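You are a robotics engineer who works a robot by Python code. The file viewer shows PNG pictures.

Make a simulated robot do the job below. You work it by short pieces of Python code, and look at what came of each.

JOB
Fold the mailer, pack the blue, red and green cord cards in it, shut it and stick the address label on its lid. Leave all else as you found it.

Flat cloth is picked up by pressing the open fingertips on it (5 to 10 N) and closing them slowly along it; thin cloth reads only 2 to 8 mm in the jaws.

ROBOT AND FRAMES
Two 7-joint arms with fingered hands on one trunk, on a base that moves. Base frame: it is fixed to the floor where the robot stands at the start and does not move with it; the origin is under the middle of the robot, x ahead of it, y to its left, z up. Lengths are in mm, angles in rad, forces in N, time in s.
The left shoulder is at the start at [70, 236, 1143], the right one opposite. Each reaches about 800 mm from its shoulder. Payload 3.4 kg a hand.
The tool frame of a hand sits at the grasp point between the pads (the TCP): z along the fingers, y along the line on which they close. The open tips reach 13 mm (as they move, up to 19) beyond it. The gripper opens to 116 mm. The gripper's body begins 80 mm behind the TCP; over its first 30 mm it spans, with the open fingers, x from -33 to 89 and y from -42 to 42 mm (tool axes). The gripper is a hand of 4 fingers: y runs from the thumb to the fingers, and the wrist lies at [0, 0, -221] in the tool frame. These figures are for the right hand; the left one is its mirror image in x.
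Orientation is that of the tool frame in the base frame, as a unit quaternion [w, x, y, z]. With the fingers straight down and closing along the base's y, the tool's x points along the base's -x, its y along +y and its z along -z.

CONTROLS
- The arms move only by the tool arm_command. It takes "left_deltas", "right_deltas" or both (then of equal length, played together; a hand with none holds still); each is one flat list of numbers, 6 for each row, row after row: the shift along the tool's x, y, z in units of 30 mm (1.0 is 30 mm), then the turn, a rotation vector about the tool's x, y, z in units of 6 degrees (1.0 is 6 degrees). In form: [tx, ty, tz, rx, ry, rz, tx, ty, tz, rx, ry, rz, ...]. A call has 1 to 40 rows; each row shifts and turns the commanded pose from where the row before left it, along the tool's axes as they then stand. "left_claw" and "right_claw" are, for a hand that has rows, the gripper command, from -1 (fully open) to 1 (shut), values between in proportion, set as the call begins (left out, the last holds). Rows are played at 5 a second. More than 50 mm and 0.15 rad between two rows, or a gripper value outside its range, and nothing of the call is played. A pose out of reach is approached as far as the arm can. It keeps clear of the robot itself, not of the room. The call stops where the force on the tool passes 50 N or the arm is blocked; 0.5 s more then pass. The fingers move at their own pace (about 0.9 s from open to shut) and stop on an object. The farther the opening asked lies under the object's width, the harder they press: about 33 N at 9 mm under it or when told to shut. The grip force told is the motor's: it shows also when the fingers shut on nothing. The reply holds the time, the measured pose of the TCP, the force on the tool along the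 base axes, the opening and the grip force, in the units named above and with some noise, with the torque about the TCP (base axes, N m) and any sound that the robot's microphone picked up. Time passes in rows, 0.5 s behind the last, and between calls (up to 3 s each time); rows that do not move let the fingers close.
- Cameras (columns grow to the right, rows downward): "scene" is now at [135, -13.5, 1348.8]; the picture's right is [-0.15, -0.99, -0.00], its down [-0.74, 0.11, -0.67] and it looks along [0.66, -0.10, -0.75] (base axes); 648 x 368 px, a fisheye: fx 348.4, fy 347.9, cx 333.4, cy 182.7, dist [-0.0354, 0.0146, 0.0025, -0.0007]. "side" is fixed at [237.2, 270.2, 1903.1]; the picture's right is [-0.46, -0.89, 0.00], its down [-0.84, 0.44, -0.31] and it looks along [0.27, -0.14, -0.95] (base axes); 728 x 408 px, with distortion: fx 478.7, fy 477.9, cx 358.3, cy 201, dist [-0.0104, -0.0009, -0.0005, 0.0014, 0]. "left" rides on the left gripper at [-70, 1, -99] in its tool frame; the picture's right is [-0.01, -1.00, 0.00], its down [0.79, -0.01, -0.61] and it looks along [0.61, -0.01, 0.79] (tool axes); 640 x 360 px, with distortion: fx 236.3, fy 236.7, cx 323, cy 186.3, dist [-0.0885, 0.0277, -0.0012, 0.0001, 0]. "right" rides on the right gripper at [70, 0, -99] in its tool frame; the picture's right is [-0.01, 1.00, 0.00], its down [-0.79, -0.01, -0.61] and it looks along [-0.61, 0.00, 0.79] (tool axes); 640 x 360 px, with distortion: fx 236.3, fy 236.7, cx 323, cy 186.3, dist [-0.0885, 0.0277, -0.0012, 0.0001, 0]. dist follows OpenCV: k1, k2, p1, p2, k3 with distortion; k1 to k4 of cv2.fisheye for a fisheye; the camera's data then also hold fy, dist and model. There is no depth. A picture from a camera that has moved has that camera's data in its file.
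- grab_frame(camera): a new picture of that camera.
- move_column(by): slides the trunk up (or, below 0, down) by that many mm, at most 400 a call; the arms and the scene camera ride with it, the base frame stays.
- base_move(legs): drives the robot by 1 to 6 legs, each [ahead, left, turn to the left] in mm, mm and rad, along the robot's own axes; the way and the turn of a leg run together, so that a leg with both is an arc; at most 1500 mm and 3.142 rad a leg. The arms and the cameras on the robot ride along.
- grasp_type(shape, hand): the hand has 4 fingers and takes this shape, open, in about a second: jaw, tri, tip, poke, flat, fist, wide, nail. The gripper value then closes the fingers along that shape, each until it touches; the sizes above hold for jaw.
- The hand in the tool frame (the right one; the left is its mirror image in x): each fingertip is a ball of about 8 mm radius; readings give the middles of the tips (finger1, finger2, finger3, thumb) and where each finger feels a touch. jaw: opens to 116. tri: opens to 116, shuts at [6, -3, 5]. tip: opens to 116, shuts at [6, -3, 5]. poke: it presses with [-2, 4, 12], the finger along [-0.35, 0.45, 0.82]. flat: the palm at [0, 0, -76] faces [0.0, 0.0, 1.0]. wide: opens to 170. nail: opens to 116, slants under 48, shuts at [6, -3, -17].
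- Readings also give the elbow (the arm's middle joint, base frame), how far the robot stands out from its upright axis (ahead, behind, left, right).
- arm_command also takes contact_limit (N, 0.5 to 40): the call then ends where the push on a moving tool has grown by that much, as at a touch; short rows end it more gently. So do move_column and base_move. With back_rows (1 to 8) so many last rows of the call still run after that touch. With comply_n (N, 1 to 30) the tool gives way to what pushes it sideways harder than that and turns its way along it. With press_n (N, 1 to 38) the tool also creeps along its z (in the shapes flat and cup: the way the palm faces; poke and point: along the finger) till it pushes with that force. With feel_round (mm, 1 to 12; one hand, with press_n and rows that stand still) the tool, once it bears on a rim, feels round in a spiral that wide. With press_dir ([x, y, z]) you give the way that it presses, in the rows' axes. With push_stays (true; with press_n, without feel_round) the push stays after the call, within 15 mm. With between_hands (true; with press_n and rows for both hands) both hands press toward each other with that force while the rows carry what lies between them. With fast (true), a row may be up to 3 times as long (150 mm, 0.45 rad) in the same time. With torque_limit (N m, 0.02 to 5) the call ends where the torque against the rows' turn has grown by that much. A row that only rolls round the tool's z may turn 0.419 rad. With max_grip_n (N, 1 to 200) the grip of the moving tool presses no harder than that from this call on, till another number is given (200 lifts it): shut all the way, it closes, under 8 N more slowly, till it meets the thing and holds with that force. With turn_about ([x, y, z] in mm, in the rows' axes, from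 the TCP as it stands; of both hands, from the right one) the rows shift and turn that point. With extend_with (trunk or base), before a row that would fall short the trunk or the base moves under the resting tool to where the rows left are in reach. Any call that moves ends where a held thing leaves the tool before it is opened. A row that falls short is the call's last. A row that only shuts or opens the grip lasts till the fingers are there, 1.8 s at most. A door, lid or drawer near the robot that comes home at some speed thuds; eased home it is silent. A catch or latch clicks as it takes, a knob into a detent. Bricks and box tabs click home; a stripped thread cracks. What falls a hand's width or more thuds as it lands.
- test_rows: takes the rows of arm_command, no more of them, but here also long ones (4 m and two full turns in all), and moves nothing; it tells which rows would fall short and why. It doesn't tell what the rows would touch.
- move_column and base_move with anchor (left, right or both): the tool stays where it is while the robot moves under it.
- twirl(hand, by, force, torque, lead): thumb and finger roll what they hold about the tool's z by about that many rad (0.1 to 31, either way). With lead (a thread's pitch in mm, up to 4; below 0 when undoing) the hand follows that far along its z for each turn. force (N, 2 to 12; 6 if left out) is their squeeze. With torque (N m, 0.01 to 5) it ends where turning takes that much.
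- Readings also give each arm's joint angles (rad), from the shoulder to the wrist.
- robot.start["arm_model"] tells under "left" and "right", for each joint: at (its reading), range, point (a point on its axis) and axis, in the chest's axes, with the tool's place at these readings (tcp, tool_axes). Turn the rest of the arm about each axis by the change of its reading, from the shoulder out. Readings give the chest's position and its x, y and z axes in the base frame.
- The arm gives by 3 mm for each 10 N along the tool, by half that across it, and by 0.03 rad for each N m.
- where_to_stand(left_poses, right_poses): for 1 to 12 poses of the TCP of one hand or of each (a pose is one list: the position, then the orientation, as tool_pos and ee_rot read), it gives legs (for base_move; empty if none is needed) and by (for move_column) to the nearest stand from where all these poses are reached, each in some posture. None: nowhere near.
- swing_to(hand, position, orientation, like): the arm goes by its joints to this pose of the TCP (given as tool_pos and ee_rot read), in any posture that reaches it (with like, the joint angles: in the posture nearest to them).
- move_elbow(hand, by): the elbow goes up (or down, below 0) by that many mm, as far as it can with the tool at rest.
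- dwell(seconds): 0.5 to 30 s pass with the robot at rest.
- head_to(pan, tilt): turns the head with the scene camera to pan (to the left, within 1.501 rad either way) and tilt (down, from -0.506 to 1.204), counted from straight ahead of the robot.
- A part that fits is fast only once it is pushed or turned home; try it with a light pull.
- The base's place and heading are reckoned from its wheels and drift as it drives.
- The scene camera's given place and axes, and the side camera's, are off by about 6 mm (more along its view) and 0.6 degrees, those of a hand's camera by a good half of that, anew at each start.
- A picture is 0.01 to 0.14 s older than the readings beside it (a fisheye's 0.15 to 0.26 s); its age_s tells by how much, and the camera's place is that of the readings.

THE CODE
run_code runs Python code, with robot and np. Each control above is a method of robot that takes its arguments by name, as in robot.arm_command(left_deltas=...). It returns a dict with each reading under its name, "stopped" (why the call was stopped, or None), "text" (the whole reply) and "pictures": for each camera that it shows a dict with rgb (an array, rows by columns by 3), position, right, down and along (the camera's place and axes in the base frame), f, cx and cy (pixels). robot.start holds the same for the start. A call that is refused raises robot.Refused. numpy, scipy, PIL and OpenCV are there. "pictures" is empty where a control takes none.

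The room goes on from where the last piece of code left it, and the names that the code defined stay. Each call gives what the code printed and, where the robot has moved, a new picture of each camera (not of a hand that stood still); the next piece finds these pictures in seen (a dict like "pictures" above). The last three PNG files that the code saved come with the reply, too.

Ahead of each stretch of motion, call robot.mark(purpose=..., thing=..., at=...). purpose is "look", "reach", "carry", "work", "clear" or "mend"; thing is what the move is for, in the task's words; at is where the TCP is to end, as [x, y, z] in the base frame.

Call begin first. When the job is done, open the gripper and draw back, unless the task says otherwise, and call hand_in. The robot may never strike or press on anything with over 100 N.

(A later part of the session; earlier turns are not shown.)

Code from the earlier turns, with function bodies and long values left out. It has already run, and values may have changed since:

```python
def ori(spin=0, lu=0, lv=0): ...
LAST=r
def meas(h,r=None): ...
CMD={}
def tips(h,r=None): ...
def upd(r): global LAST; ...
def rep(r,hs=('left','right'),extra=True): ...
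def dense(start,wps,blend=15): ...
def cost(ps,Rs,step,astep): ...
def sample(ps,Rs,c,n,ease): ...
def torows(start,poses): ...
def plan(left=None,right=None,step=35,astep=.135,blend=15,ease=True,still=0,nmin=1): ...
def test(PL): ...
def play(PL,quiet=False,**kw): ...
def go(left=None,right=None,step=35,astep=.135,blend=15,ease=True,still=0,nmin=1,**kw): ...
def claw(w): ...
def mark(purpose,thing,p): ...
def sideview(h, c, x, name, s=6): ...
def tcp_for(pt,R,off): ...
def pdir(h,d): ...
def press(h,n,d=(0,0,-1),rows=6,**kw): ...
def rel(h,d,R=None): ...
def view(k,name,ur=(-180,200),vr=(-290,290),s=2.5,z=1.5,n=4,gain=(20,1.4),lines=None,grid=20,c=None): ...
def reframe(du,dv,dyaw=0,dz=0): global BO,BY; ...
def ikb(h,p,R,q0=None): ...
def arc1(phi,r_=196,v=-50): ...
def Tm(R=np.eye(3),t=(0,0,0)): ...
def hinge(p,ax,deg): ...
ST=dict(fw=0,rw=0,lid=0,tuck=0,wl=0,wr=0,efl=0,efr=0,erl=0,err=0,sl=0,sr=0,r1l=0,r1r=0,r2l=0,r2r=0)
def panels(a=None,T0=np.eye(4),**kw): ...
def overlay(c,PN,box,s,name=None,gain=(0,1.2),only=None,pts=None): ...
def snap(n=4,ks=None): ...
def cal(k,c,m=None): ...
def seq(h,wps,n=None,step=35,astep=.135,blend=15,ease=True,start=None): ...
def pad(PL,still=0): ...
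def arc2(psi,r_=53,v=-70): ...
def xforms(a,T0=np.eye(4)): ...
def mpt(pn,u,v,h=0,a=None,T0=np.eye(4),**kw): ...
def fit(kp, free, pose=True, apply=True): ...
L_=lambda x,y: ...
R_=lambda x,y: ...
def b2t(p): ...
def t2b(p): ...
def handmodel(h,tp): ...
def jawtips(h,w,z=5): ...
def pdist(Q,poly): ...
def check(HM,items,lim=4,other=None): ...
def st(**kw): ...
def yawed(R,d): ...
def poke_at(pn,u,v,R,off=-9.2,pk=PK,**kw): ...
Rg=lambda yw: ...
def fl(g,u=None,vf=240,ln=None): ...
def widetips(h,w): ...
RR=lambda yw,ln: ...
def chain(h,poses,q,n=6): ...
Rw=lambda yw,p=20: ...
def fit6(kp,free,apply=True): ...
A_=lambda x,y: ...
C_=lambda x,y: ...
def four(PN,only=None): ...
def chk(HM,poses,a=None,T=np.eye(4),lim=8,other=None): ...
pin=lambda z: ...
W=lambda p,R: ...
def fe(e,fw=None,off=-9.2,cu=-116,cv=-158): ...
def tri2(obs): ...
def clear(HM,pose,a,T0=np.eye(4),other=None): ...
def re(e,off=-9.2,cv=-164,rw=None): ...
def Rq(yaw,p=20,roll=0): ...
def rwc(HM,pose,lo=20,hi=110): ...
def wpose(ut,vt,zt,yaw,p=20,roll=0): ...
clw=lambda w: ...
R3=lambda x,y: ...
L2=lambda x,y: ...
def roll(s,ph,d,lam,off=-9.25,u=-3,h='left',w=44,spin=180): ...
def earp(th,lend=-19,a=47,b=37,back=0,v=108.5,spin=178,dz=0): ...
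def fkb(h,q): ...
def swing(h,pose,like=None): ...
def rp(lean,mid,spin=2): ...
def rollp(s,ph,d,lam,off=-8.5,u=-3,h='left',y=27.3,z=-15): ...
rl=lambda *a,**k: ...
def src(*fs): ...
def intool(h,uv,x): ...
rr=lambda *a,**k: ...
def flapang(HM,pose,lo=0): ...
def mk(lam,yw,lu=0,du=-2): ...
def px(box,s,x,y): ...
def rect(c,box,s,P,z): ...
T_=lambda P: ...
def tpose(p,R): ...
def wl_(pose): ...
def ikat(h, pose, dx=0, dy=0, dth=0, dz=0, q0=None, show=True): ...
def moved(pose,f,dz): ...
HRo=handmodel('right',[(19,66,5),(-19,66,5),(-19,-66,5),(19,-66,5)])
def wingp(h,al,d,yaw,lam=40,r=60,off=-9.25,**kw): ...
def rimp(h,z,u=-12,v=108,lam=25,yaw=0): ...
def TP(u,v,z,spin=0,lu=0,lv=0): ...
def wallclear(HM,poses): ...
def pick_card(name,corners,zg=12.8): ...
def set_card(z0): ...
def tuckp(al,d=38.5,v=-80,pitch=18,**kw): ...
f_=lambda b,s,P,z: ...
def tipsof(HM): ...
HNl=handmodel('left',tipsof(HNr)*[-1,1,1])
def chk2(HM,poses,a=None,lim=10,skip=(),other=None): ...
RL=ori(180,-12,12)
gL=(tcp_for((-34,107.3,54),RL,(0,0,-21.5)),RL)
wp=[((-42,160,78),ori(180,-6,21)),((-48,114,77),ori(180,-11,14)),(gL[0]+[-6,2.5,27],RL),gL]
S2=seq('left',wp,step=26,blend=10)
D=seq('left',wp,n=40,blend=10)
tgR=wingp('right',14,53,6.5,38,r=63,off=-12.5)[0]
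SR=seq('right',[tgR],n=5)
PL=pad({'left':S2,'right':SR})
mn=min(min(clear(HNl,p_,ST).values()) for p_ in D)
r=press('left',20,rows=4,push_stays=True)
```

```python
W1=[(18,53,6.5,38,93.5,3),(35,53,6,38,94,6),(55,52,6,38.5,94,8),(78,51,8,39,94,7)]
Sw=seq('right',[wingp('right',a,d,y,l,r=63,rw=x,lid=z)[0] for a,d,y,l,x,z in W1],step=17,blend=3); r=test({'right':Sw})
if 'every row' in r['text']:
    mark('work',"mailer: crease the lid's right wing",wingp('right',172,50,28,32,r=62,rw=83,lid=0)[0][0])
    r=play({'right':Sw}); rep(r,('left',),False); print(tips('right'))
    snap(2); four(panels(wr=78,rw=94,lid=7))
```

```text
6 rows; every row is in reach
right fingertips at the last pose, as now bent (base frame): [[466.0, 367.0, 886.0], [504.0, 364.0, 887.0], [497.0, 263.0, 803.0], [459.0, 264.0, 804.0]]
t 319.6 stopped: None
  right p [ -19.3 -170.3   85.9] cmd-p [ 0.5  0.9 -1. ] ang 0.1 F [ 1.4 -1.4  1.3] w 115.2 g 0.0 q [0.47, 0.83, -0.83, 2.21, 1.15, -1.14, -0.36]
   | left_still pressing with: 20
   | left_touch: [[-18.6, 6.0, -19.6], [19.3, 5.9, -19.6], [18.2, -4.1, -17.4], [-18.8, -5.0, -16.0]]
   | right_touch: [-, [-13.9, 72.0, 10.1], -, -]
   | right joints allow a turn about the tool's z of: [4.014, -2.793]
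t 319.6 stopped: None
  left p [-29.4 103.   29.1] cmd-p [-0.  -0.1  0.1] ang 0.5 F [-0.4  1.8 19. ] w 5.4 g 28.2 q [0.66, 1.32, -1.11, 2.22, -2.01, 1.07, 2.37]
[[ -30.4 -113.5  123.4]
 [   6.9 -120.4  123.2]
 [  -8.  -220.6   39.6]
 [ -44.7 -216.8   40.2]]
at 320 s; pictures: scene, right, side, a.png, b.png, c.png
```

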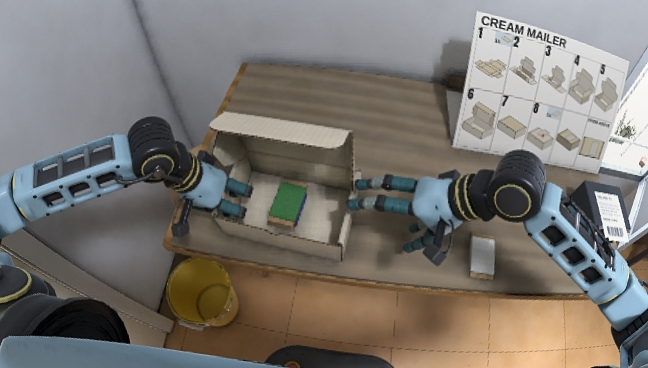

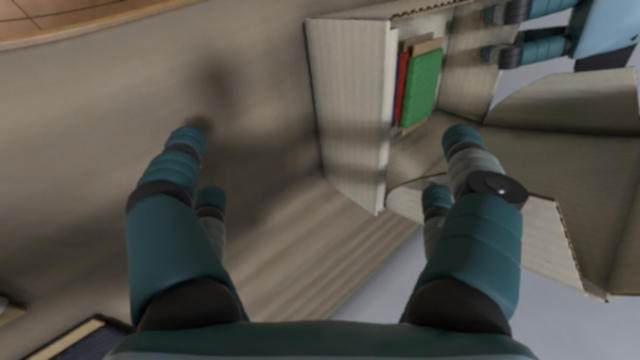

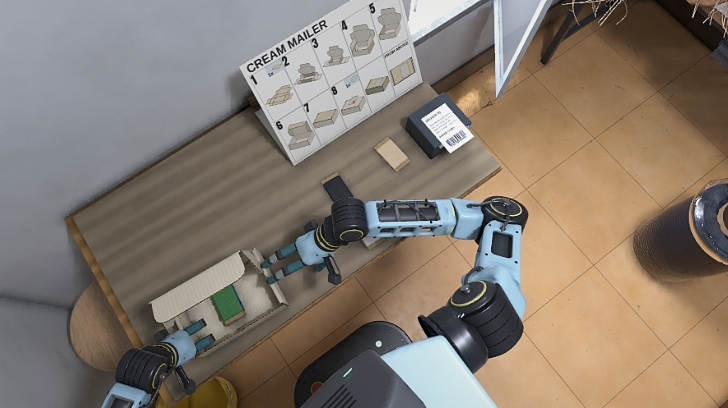

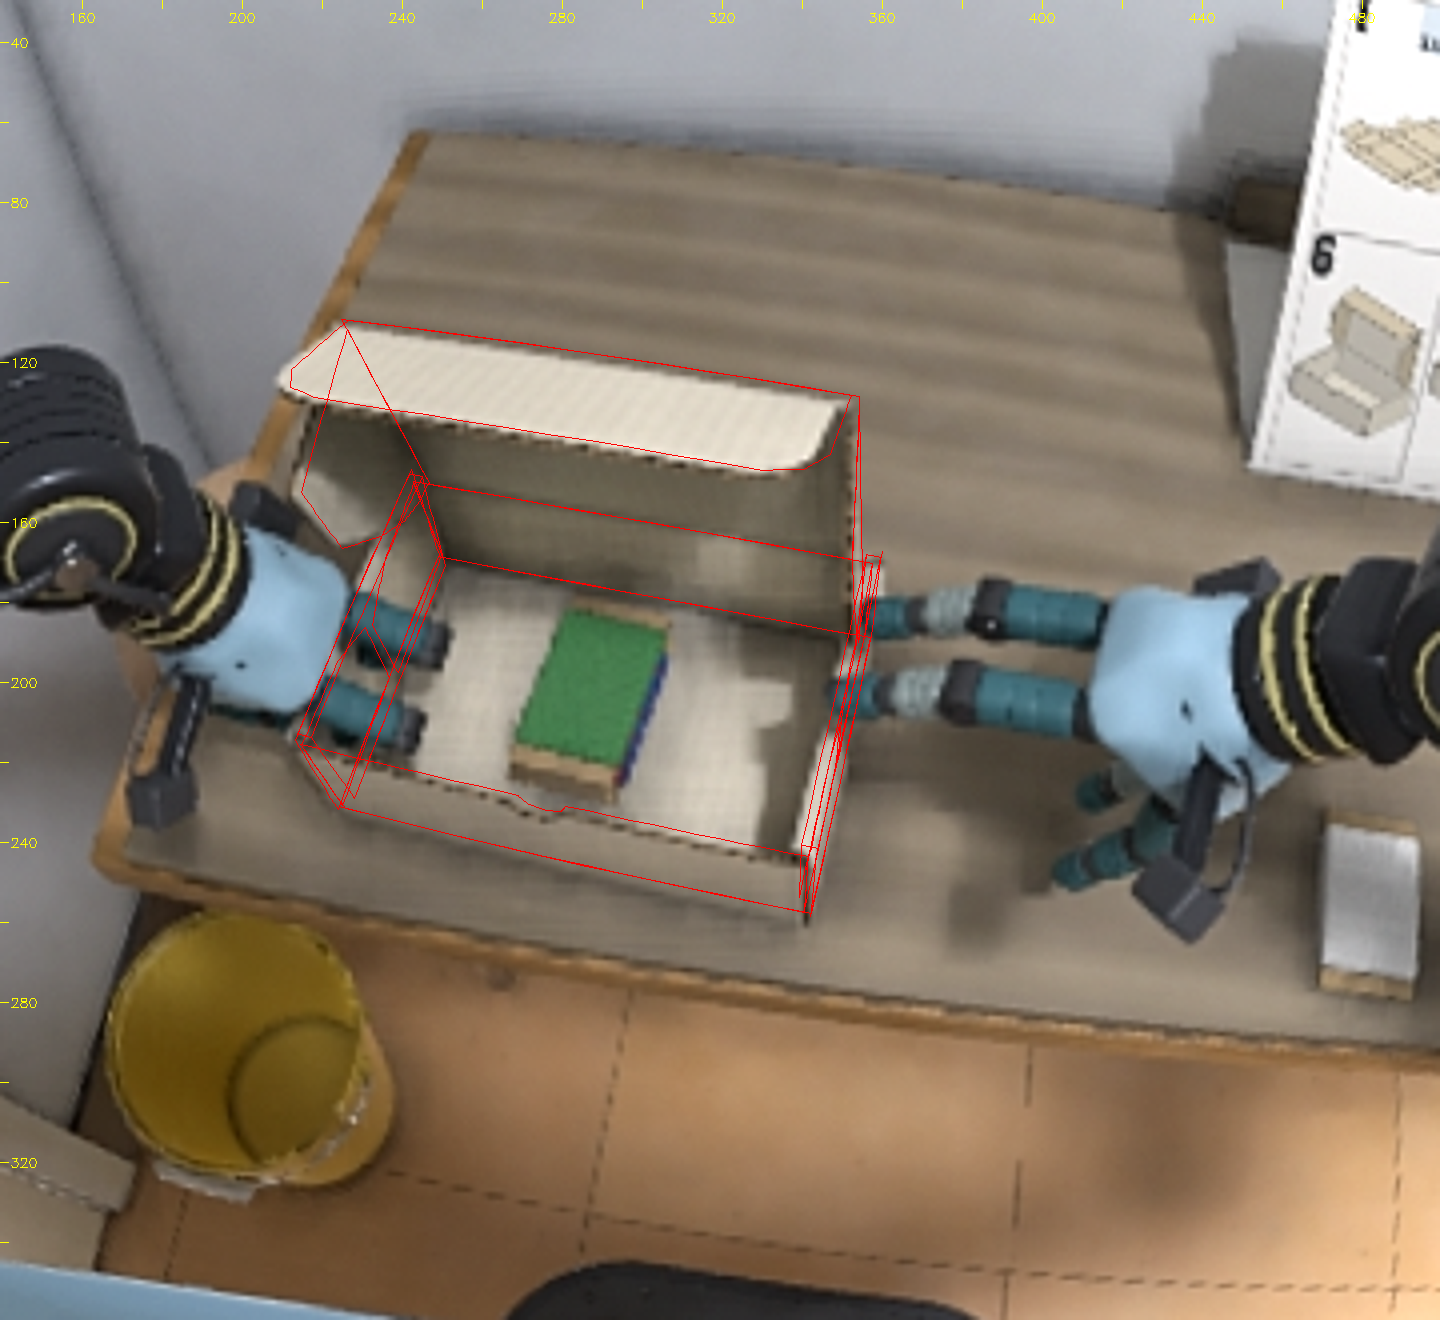

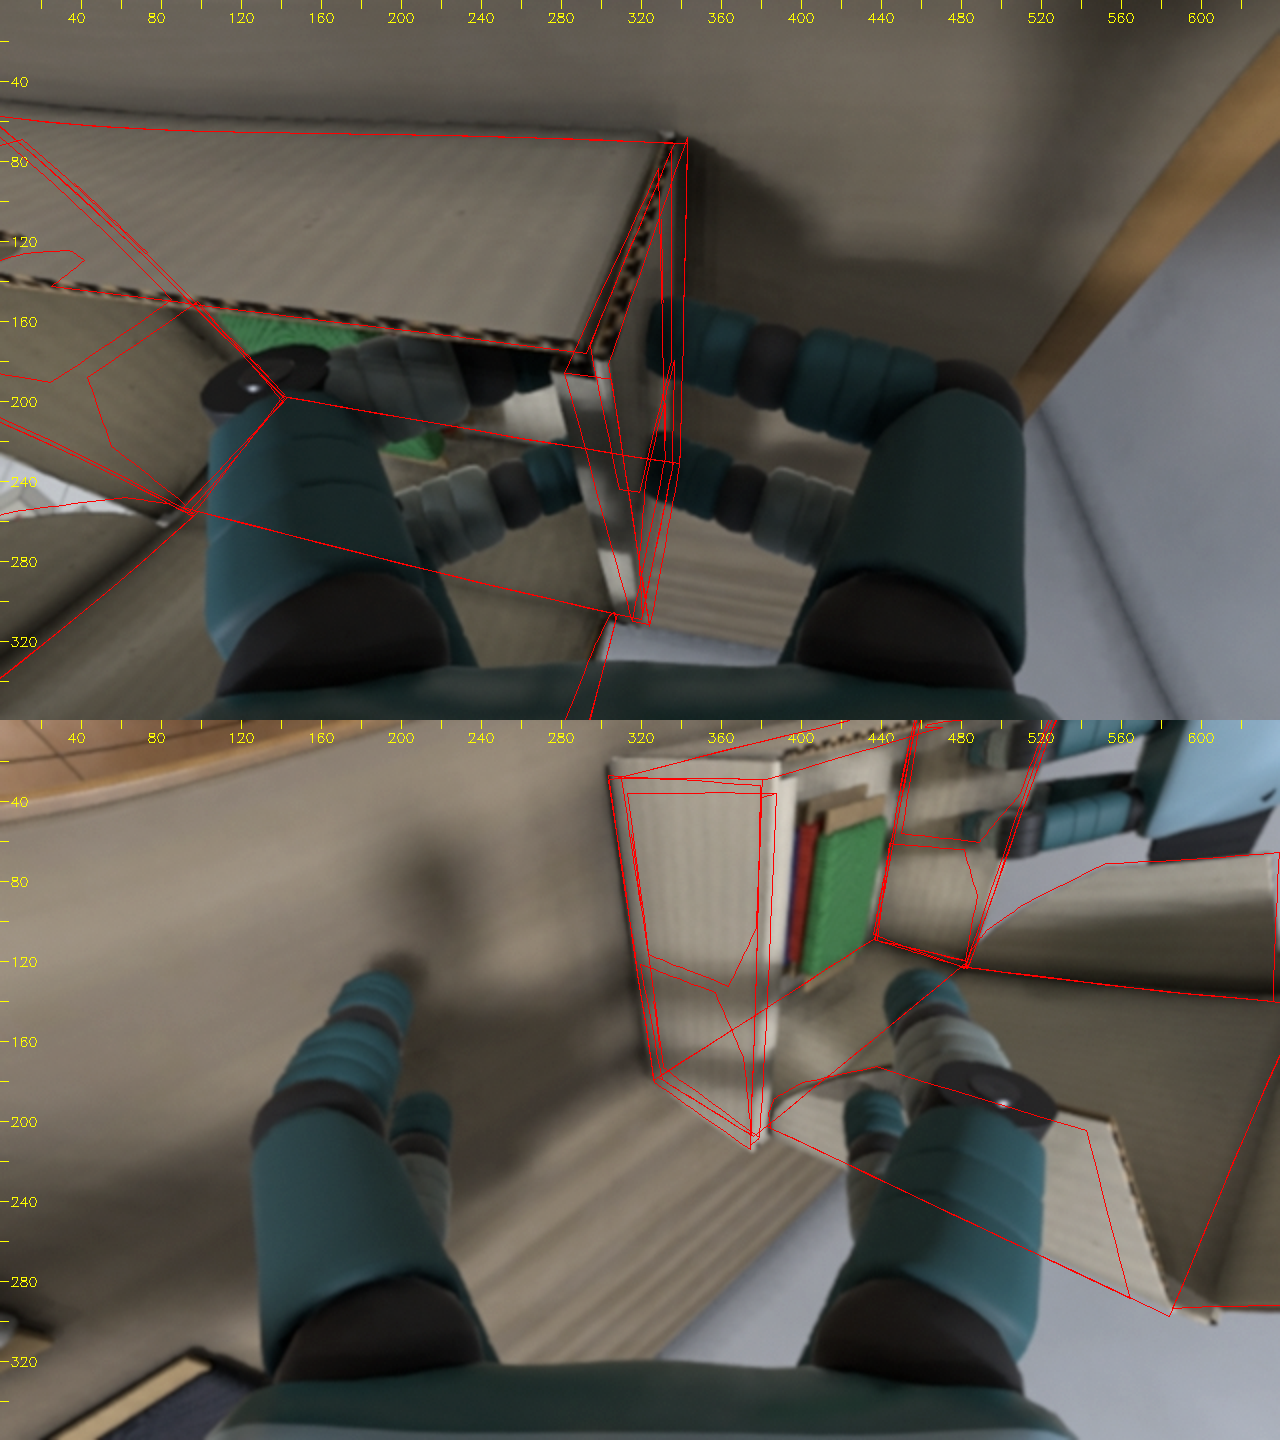

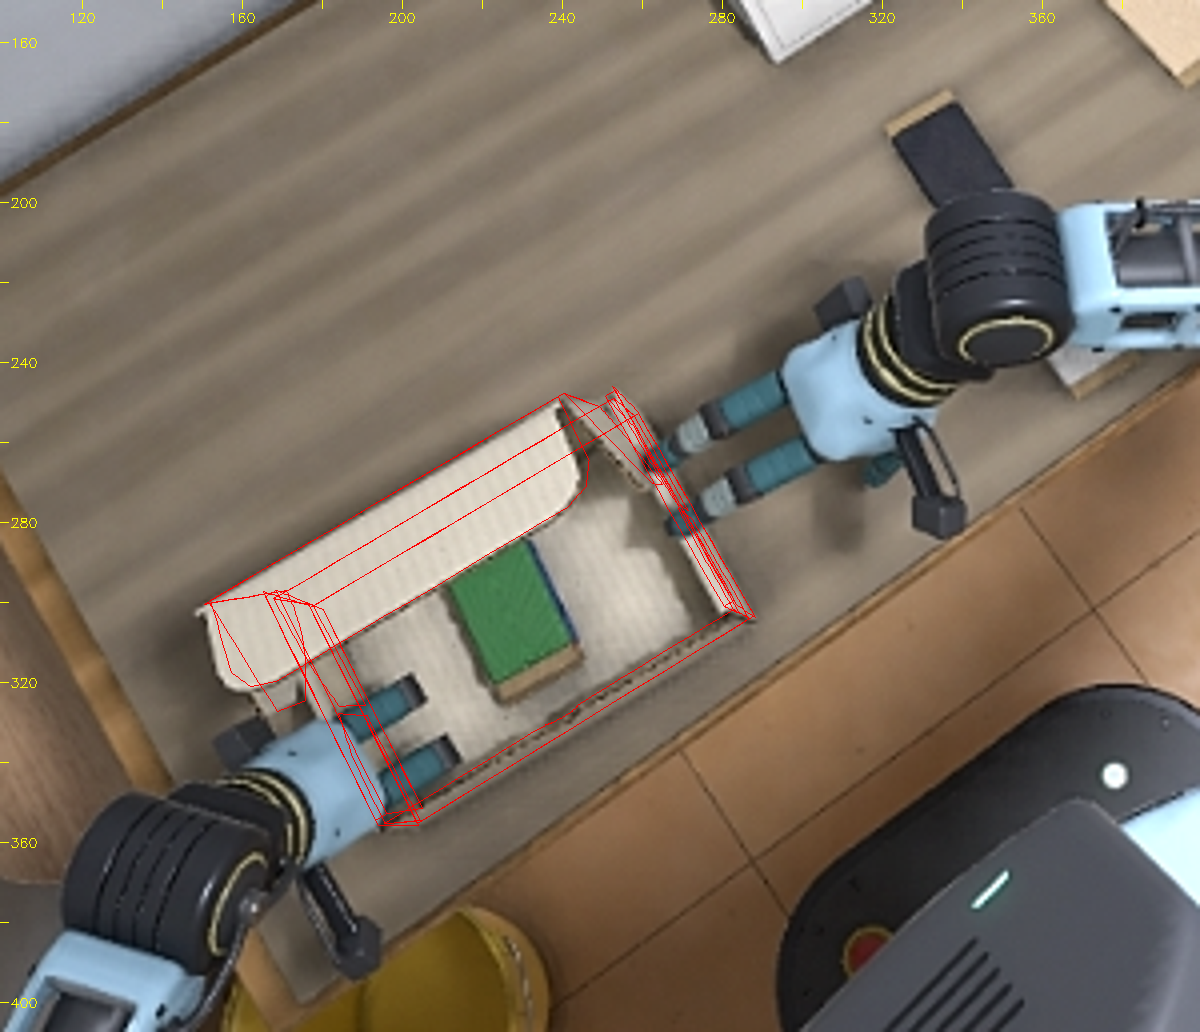

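```python
W2=[(95,50,11,39,93,5),(113,48,15,38,91,3),(132,47,19,36,88,1.5)]
Sw=seq('right',[wingp('right',a,d,y,l,r=63,rw=x,lid=z)[0] for a,d,y,l,x,z in W2],step=15,blend=3); r=test({'right':Sw})
OL=(handmodel('left',LAST['left_fingertips']),meas('left')); chk(HRo,Sw[-1:],a=st(wr=132,rw=88,lid=1.5),lim=20,other=OL)
if 'every row' in r['text']:
    r=play({'right':Sw}); rep(r,('left',),False); print(tips('right'))
    snap(2); four(panels(wr=132,rw=88,lid=1.5))
```

```text
6 rows; every row is in reach
right fingertips at the last pose, as now bent (base frame): [[489.0, 421.0, 897.0], [526.0, 410.0, 897.0], [499.0, 308.0, 820.0], [462.0, 317.0, 820.0]]
  f1t-wr 0@0; f1m-wr 12@0
t 321.2 stopped: None
  right p [  -3.6 -121.5   99.5] cmd-p [ 0.6  0.5 -0.9] ang 0.4 F [-0.4 -1.4  0.9] w 115.3 g 0.0 q [0.57, 0.6, -0.92, 2.18, 0.88, -1.3, -0.01]
   | left_still pressing with: 20
   | left_touch: [[-19.3, 5.9, -18.4], [19.2, 6.4, -19.3], [18.2, -3.6, -17.1], [-18.4, -3.6, -15.5]]
   | right_touch: [-, [-23.3, 72.4, 10.1], -, -]
   | right joints allow a turn about the tool's z of: [3.316, -4.712]
t 321.2 stopped: None
  left p [-28.8 103.4  29.1] cmd-p [-0.6 -0.5  0.1] ang 0.3 F [-0.7  2.7 19.2] w 5.4 g 27.8 q [0.66, 1.32, -1.11, 2.22, -2.01, 1.07, 2.38]
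[[  -3.5  -61.8  134.2]
 [  31.8  -75.6  134.2]
 [  -2.4 -175.1   55.7]
 [ -37.7 -164.6   56.3]]
at 321 s; pictures: scene, right, side, a.png, b.png, c.png
```

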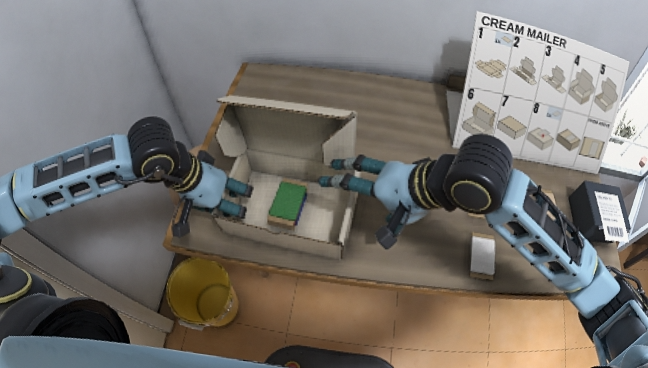

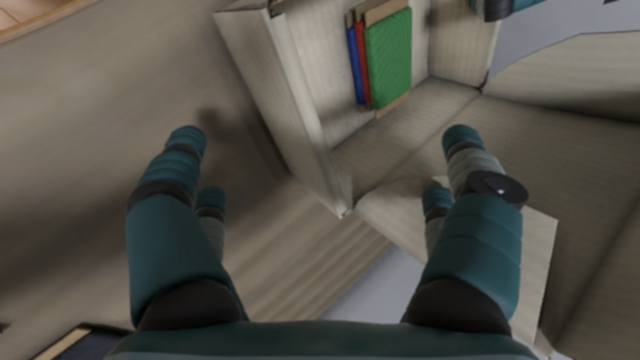

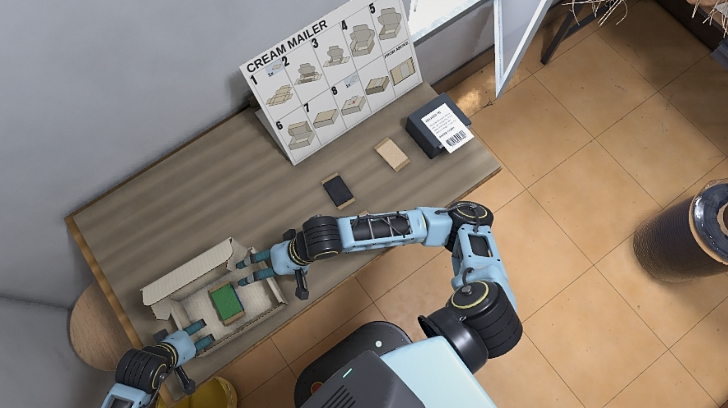

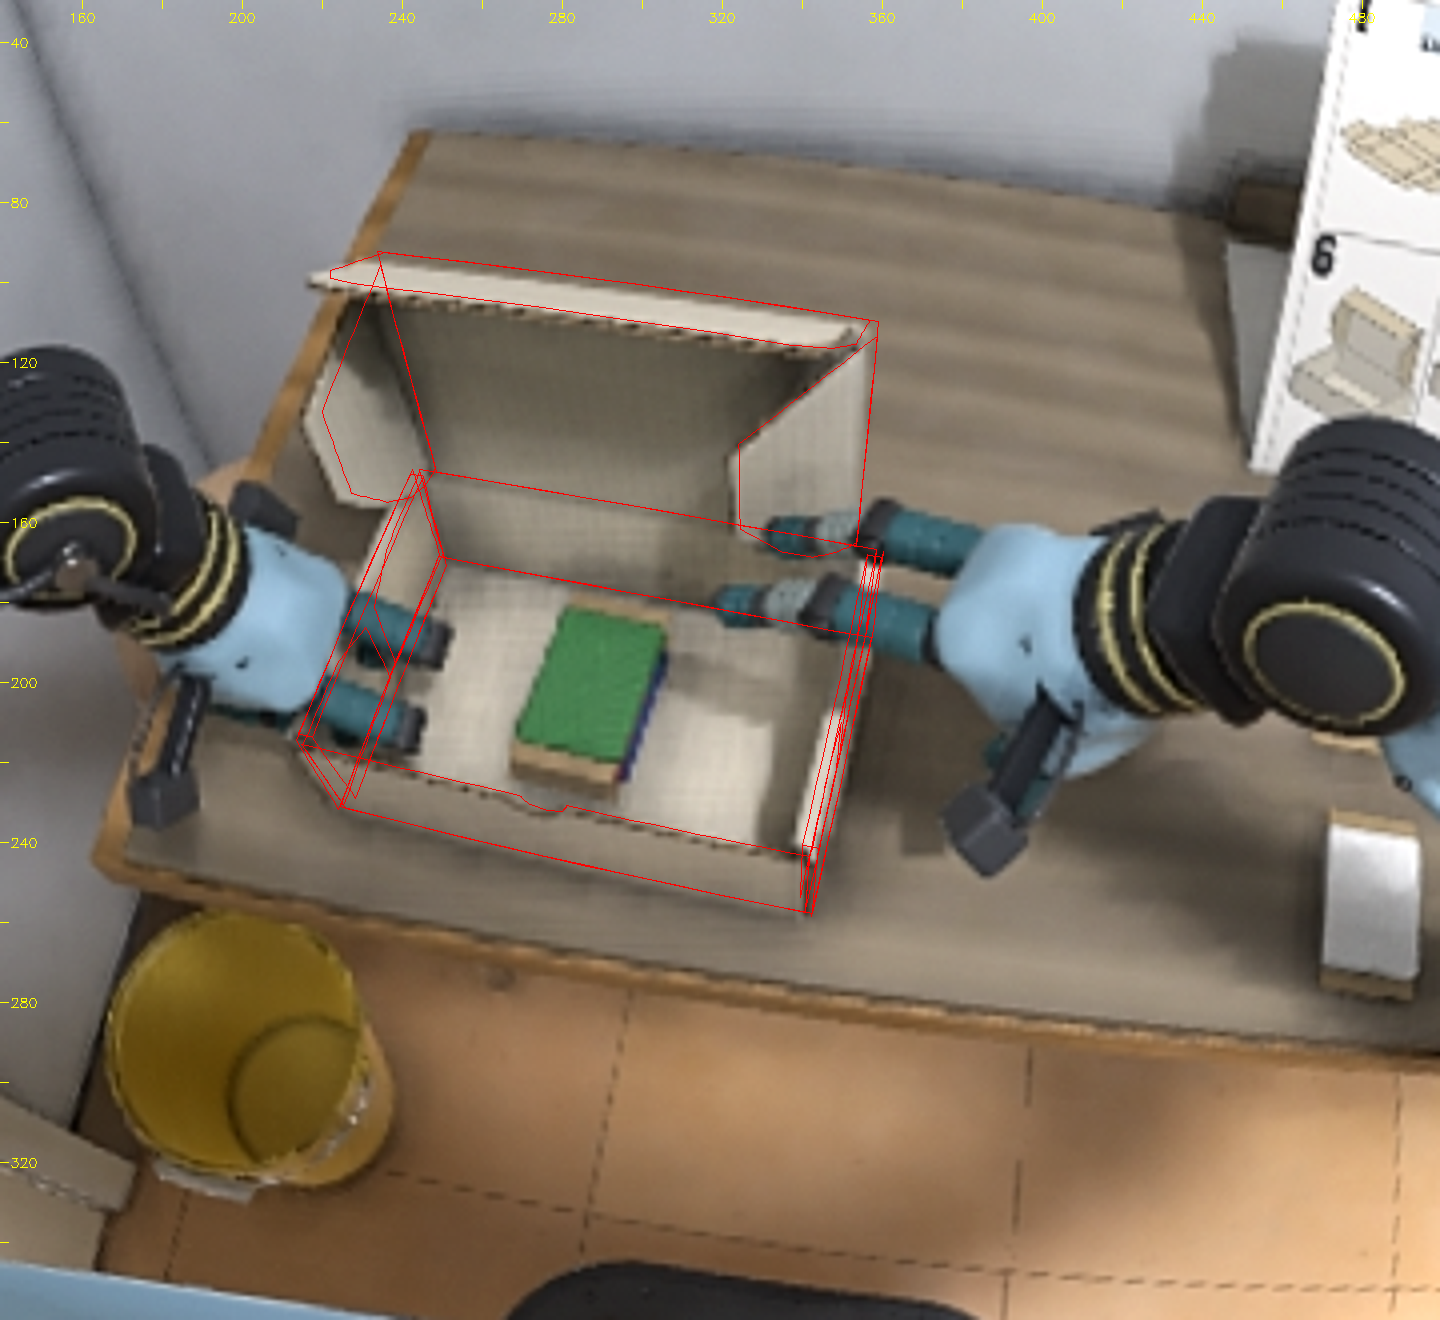

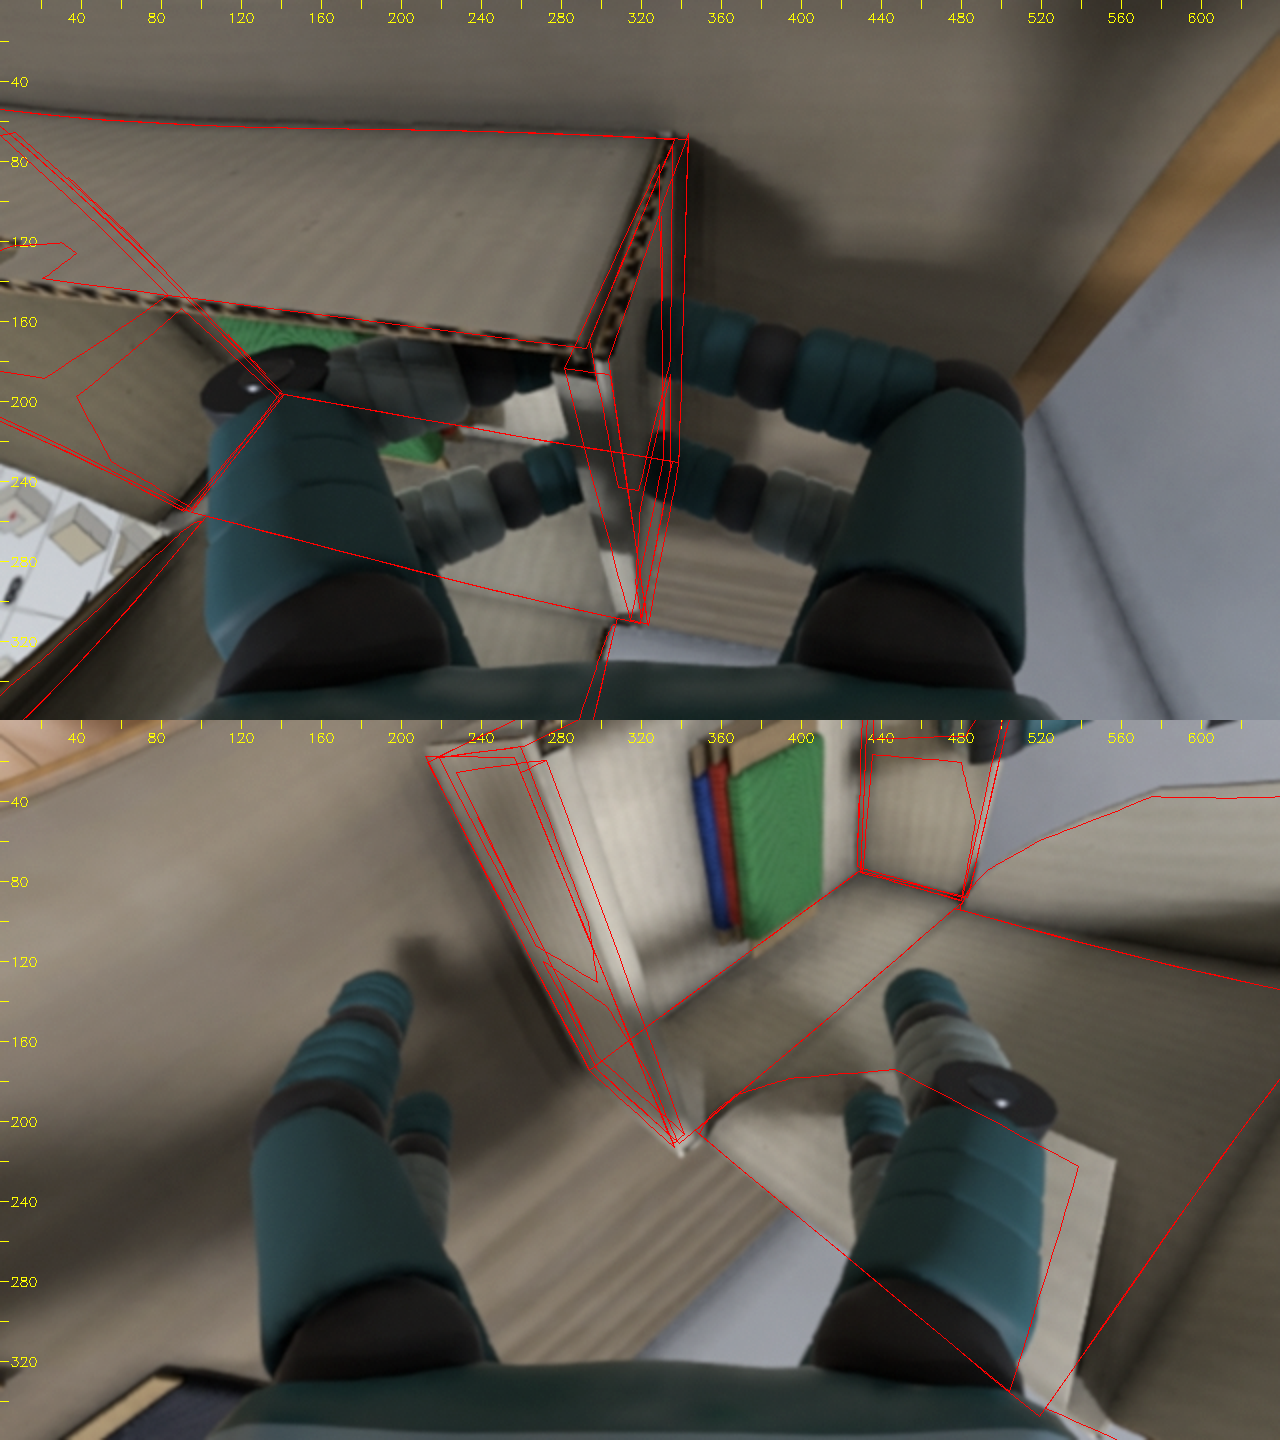

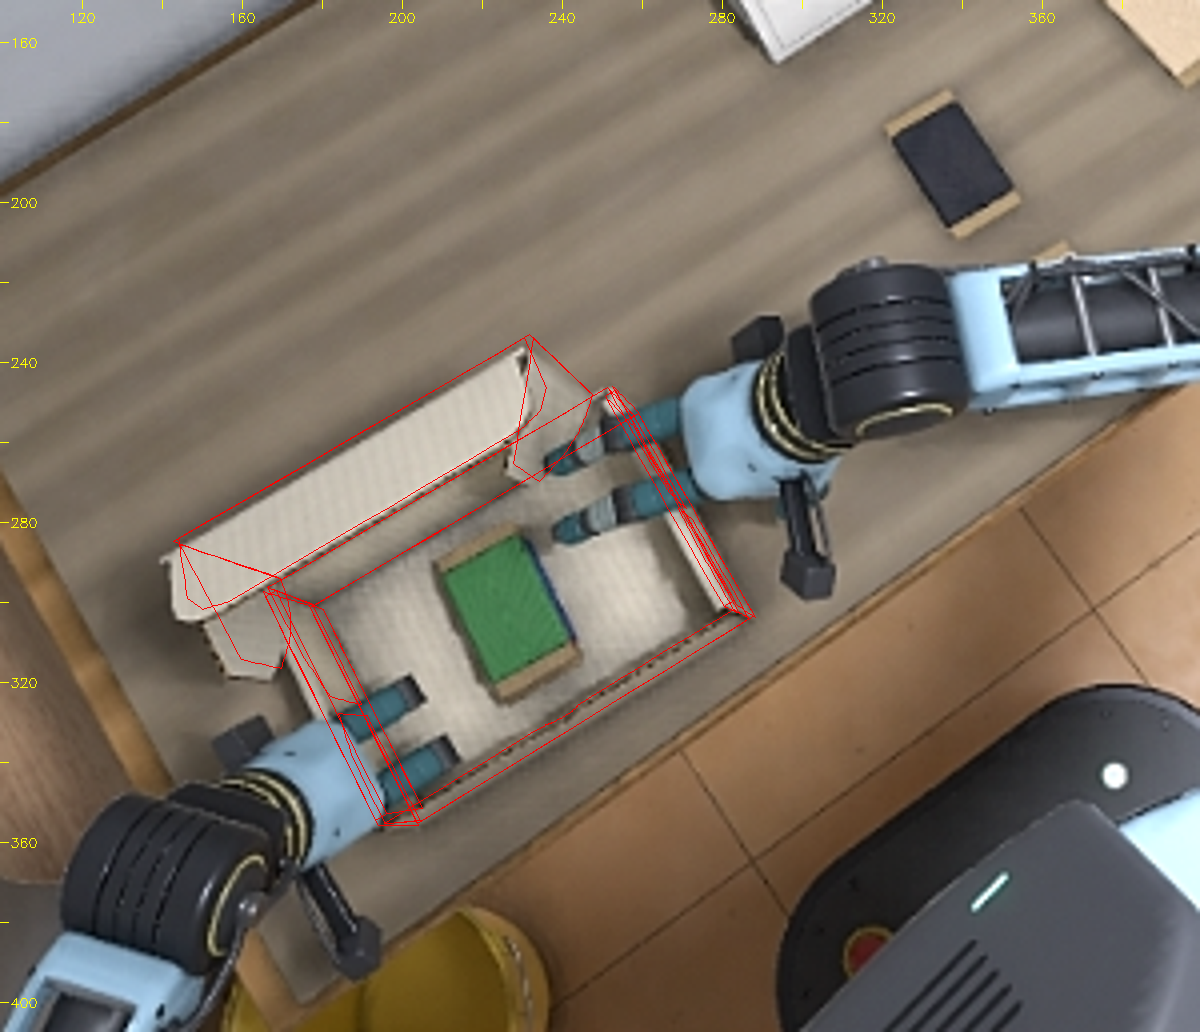

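```python
W3=[(148,48,23,34.5,86.5,0),(163,49,26,33,85,-1.5),(177,51,28,32,84,-3)]
Sw=seq('right',[wingp('right',a,d,y,l,r=63,rw=x,lid=z)[0] for a,d,y,l,x,z in W3],step=13,blend=3); r=test({'right':Sw})
chk(HRo,Sw[-1:],a=st(wr=177,rw=84,lid=-3),lim=20,other=OL); chk(HRo,Sw[-1:],a=st(wr=177,rw=88,lid=0),lim=20,other=OL)
if 'every row' in r['text']:
    r=play({'right':Sw}); rep(r,('left',),False); print(tips('right'))
    snap(2); four(panels(wr=177,rw=84,lid=-3))
```

```text
6 rows; every row is in reach
right fingertips at the last pose, as now bent (base frame): [[532.0, 456.0, 898.0], [567.0, 440.0, 897.0], [523.0, 338.0, 828.0], [488.0, 352.0, 828.0]]
  f1t-wr 0@0; f1t-lid 3@0; f1m-wr 7@0; f1m-lid 9@0; f3t-sr 9@0; f3t-r1r 10@0; f3t-efr 13@0; f3m-sr 15@0; f3m-r1r 15@0; f3t-r2r 16@0; f3t-err 20@0
  f1t-wr -9@0; f1t-lid -9@0; f1m-wr -7@0; f1m-lid -5@0; f1p-wr 4@0; f1p-lid 5@0; f3t-sr 9@0; f3t-r1r 10@0; f3t-efr 13@0; f3m-sr 15@0; f3m-r1r 15@0; f3t-r2r 16@0; f3t-err 18@0
t 322.9 stopped: None
  right p [ 31.4 -92.2 103. ] cmd-p [ 1.1  1.3 -0. ] ang 0.2 F [-2.6 -2.1  0.3] w 115.7 g 0.0 q [0.68, 0.41, -0.96, 2.01, 0.76, -1.43, 0.16]
   | left_still pressing with: 20
   | left_touch: [[-18.7, 5.3, -18.7], [18.8, 6.2, -19.3], [19.3, -4.0, -16.7], [-18.2, -4.0, -16.6]]
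   | right_touch: [-, [-23.2, 74.5, 9.3], -, -]
   | right joints allow a turn about the tool's z of: [2.618, -4.712]
t 322.9 stopped: None
  left p [-28.5 103.   29. ] cmd-p [-0.9 -0.1  0.2] ang 0.2 F [ 0.5  0.4 18.8] w 5.4 g 27.8 q [0.66, 1.32, -1.1, 2.22, -2.01, 1.07, 2.38]
[[  42.1  -31.3  133.6]
 [  75.9  -49.9  134. ]
 [  22.5 -147.9   62.9]
 [ -10.6 -131.8   63.6]]
at 323 s; pictures: scene, right, side, a.png, b.png, c.png
```

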